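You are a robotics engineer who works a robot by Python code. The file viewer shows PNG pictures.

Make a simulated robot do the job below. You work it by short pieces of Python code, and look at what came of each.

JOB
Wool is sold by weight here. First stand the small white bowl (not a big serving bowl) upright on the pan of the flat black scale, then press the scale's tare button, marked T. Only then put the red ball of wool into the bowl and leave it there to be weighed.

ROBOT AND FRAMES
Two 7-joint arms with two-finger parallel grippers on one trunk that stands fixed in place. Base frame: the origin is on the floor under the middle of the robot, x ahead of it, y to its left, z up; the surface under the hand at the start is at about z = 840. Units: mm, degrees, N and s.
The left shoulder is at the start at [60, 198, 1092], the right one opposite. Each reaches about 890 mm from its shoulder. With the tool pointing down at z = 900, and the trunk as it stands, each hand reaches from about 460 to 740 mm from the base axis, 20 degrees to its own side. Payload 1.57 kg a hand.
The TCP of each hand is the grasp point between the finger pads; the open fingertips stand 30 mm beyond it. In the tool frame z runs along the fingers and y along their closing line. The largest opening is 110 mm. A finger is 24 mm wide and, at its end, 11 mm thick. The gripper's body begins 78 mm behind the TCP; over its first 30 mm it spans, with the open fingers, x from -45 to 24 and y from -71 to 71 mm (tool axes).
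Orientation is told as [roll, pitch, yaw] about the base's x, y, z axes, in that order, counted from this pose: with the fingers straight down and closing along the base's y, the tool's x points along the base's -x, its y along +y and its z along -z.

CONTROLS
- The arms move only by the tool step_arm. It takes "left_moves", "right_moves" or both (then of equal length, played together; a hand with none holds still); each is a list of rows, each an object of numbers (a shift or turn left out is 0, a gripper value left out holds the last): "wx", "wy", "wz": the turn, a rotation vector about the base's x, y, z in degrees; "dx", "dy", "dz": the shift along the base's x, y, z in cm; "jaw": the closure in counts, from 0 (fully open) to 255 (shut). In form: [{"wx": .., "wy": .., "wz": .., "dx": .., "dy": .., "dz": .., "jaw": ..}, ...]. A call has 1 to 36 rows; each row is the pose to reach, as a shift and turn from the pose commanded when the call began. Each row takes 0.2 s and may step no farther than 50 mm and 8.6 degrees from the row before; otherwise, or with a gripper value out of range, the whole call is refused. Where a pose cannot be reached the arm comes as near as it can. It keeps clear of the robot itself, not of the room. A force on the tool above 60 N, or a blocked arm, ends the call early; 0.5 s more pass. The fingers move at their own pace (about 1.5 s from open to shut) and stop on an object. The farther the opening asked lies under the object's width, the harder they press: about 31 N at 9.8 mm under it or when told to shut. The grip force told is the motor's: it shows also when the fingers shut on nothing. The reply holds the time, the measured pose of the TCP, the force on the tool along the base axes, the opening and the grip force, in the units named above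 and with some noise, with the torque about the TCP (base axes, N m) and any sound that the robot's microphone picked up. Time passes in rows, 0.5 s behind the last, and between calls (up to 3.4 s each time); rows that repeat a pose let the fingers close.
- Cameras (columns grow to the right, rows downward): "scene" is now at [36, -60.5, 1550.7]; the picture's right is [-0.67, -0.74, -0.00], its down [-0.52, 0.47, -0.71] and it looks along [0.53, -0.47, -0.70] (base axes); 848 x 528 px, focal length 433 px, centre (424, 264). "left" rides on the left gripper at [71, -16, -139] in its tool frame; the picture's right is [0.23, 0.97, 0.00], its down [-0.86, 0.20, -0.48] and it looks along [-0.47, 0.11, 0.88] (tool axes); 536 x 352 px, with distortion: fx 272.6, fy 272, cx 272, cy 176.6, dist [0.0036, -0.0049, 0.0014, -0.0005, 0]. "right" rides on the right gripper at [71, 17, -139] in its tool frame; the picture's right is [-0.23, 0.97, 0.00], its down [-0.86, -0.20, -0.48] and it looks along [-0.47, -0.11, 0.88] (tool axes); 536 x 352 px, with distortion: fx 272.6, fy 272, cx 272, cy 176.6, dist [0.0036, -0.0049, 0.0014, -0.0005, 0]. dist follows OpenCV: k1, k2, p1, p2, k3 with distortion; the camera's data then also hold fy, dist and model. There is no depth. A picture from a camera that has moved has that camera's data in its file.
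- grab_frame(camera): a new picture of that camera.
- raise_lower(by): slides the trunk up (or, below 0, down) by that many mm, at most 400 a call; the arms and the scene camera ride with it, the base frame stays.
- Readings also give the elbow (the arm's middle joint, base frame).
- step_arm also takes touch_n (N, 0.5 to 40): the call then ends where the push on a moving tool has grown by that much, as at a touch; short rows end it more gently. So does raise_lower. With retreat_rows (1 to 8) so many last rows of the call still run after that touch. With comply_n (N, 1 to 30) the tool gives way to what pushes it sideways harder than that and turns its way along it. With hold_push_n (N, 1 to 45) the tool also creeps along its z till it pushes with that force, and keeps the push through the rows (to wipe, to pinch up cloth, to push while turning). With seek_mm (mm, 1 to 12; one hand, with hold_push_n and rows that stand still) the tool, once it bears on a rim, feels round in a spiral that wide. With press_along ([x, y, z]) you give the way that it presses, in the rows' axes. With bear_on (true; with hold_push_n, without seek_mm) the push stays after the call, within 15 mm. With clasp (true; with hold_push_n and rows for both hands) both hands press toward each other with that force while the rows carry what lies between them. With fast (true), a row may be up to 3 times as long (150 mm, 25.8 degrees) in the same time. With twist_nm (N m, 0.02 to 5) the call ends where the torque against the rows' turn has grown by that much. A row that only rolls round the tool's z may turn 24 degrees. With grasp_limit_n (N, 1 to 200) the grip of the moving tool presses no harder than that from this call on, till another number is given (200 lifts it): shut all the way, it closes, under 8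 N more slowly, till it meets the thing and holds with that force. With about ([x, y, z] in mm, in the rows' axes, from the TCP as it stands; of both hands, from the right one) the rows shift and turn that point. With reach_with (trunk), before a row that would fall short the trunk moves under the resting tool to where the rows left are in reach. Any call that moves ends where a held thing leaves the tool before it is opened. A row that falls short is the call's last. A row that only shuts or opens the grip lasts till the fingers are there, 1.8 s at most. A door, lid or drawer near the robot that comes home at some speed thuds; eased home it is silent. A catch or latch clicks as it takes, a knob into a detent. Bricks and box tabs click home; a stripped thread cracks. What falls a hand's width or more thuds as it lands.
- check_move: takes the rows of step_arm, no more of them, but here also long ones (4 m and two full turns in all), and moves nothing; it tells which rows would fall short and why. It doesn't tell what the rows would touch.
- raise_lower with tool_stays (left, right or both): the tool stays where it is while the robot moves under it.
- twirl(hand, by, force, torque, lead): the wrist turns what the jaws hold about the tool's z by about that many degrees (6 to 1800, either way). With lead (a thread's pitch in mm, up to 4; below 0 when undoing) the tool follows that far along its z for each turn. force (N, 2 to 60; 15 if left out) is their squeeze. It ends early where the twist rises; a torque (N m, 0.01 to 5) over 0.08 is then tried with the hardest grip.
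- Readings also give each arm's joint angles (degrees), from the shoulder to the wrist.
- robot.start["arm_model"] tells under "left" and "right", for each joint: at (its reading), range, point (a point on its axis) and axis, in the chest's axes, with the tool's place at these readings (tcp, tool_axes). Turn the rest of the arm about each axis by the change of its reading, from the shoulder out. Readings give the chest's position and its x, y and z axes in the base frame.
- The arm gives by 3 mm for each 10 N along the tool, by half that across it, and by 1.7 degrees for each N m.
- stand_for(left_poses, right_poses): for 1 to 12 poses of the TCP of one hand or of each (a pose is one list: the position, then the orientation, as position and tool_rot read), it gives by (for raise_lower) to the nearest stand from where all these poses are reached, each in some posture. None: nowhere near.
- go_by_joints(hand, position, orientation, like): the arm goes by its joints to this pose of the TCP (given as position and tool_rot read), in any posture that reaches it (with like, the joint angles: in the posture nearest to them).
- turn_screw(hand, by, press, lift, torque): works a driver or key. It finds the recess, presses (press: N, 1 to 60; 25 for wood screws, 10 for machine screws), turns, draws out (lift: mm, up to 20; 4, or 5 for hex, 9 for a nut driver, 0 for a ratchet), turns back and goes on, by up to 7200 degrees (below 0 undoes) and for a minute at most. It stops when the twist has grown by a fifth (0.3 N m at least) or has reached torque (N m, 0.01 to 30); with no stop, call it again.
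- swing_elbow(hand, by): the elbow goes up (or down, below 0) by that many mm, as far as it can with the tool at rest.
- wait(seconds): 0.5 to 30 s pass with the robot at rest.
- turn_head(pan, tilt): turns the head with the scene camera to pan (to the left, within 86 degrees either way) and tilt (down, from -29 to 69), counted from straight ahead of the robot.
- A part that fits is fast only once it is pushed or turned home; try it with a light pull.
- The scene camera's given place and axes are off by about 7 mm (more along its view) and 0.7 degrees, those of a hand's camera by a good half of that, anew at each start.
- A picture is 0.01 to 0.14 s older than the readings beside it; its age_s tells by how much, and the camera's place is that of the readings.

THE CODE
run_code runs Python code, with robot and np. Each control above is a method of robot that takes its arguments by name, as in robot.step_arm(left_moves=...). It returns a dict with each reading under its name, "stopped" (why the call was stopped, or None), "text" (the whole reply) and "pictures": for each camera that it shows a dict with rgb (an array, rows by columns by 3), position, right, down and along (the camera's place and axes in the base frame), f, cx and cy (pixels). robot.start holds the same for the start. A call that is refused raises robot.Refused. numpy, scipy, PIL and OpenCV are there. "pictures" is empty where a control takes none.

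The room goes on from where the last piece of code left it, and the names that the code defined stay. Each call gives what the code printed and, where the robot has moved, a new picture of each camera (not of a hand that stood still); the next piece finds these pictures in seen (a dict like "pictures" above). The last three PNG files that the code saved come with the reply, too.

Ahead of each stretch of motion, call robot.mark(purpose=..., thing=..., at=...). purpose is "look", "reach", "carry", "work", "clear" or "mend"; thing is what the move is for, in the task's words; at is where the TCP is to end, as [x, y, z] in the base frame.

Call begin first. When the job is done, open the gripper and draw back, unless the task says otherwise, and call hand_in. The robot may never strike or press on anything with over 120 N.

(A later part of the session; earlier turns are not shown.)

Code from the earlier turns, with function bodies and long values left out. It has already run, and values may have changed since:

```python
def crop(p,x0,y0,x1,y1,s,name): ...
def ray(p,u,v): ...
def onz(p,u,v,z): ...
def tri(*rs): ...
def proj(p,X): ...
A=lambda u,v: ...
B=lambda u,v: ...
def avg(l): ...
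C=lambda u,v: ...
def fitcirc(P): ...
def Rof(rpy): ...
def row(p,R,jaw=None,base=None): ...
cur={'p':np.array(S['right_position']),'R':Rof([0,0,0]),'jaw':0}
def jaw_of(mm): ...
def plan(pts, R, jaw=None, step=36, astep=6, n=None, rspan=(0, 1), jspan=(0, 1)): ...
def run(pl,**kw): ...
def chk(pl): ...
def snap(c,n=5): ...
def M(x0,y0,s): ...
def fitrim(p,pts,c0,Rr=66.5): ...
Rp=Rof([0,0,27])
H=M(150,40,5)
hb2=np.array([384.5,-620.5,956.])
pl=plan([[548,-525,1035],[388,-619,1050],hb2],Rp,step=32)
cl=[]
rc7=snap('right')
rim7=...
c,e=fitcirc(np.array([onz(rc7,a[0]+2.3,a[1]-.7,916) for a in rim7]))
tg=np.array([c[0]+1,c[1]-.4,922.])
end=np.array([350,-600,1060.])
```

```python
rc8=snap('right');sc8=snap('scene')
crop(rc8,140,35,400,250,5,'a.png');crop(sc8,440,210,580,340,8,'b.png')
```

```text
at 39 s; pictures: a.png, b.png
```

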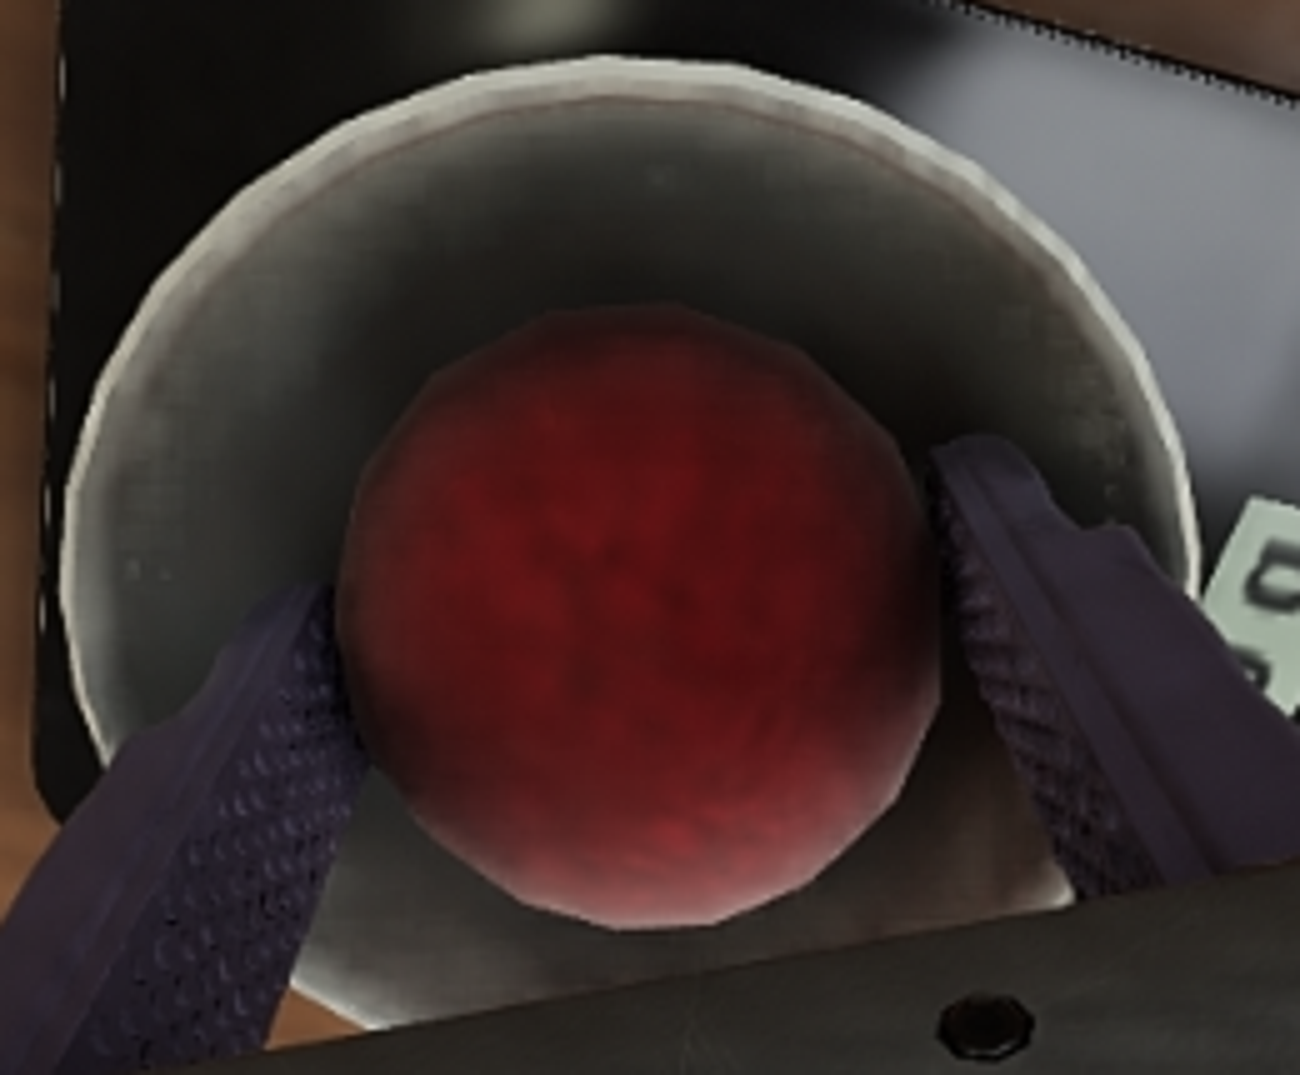

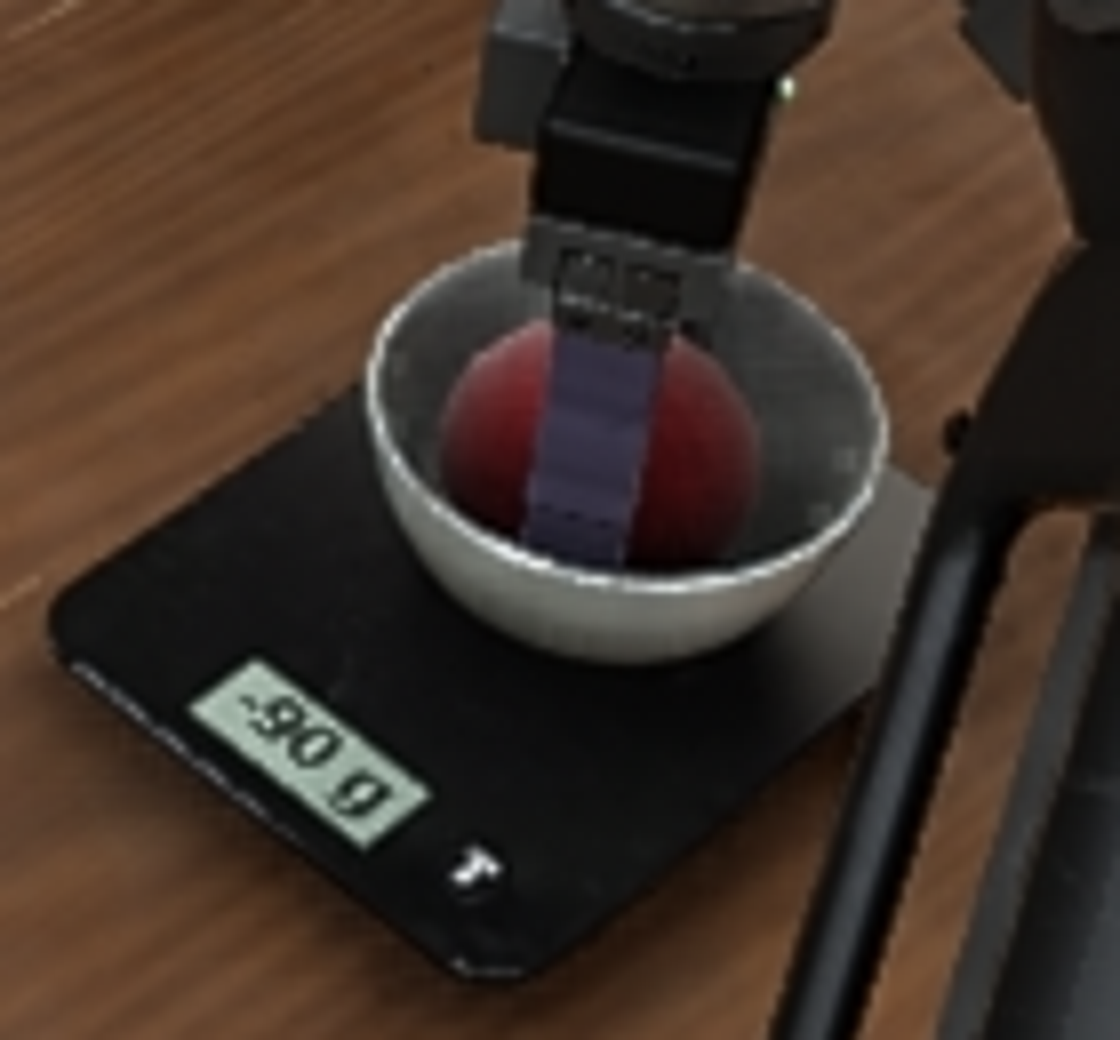

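```python
up=tg+[0,0,14]
robot.mark(purpose='mend',thing='red ball of wool',at=up.tolist())
r=run([(tg,Rp,jaw_of(75))]+[(tg+[0,0,d],Rp,None) for d in (4,9,14)])
crop(snap('scene',3),440,210,580,340,8,'b.png')
```

```text
time_s: 40.3
right_position: [385.9, -616.4, 936.9]
right_tool_rot: [-0.1, 0.0, 27.0]
right_ft_force: [0.2, -0.3, -1.3]
right_wrist_torque: [0.02, -0.02, 0.0]
right_opening: 75.8
right_grip_force: 1.4
right_joint angles: [59.9, 23.0, 16.0, 81.3, -22.6, 63.1, -65.1]
right_elbow: [146.2, -411.9, 1299.9]
right joints allow a turn about the tool's z of: [250.0, -120.0]
trunk travel left (down, up): [-540.0, 50.0]
chest position: [0.7, -2.0, 1091.7]
chest axes: [[1.0, 0.0, -0.0011], [0.0, 1.0, 0.0016], [0.0011, -0.0016, 1.0]]
head pan, tilt: [-42.0, 44.7]
at 40 s; pictures: scene, right, b.png
```

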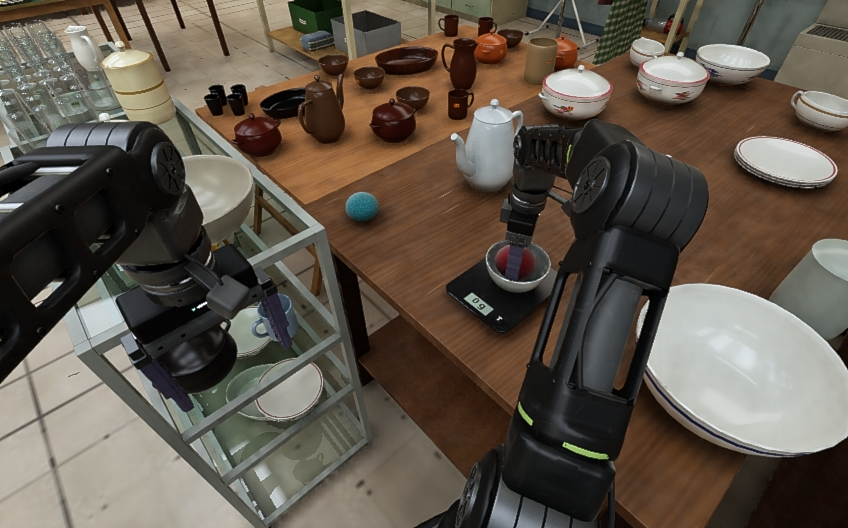

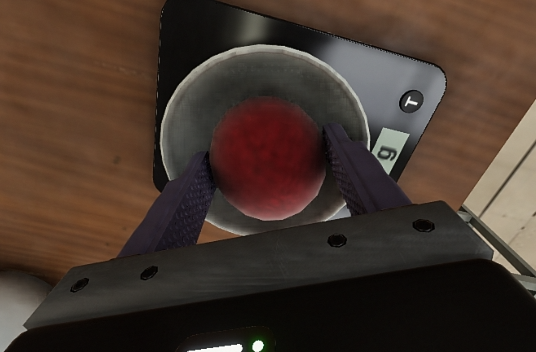

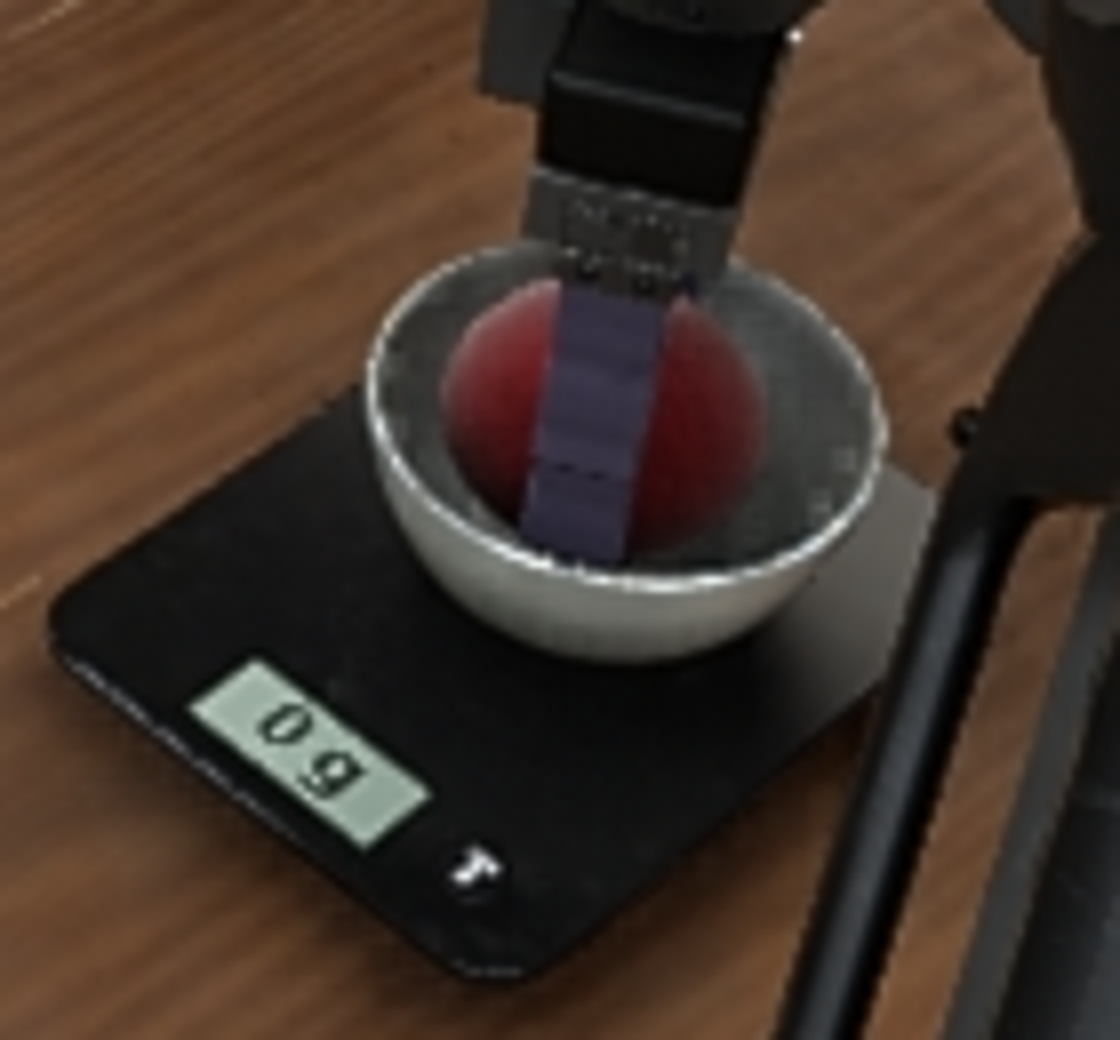

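```python
end=np.array([335,-605,1070.])
robot.mark(purpose='clear',thing='red ball of wool',at=end.tolist())
j=jaw_of(83.5);cur['jaw']=j
pl=[(up,Rp,j)]+plan([up+[0,0,85],end],Rp,0,step=26,jspan=(0.15,0.7))
r=run(pl)
crop(snap('scene',3),440,210,580,340,8,'b.png')
```

```text
time_s: 42.9
right_position: [334.4, -602.7, 1072.1]
right_tool_rot: [-0.2, 0.0, 27.0]
right_ft_force: [-0.2, -0.1, 0.5]
right_wrist_torque: [-0.01, -0.02, 0.03]
right_opening: 108.4
right_grip_force: 0.0
right_joint angles: [61.6, 7.2, 15.5, 81.1, -16.1, 77.2, -72.1]
right_elbow: [103.0, -359.0, 1353.8]
right joints allow a turn about the tool's z of: [240.0, -100.0]
trunk travel left (down, up): [-540.0, 50.0]
chest position: [0.4, -1.7, 1091.6]
chest axes: [[1.0, 0.0, -0.0008], [0.0, 1.0, 0.0014], [0.0008, -0.0014, 1.0]]
head pan, tilt: [-42.0, 44.7]
at 43 s; pictures: scene, right, b.png
```

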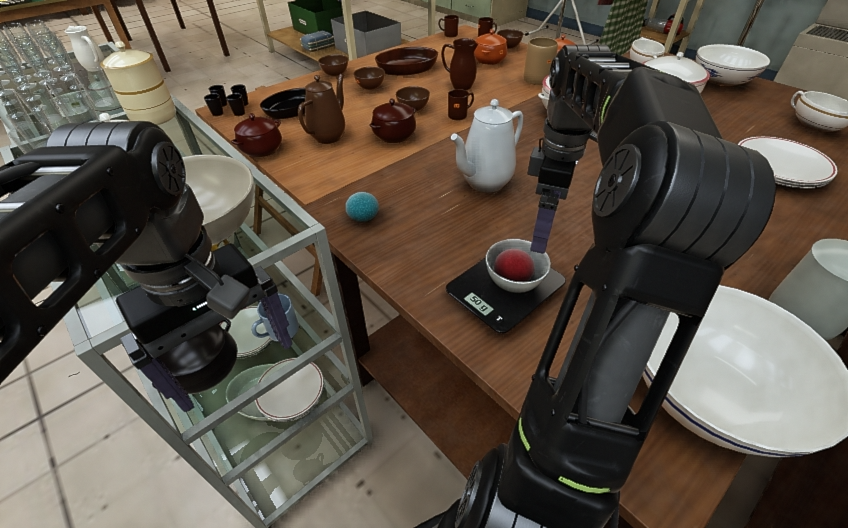

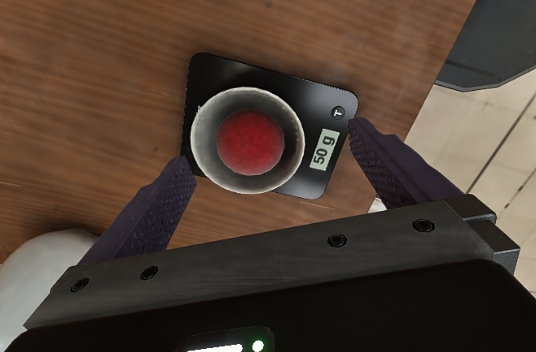

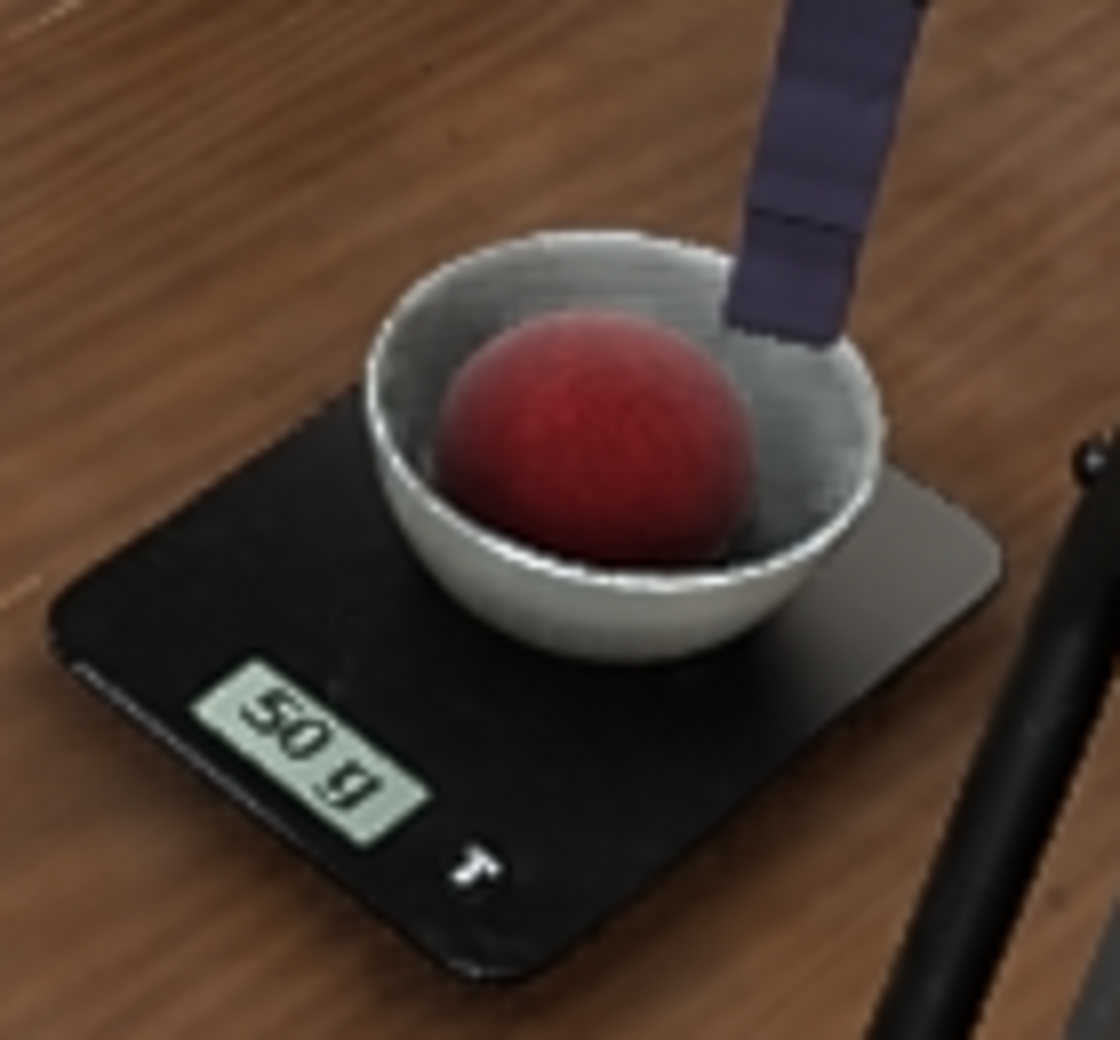

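Request:
hand_in()

```text
Handed in.
```

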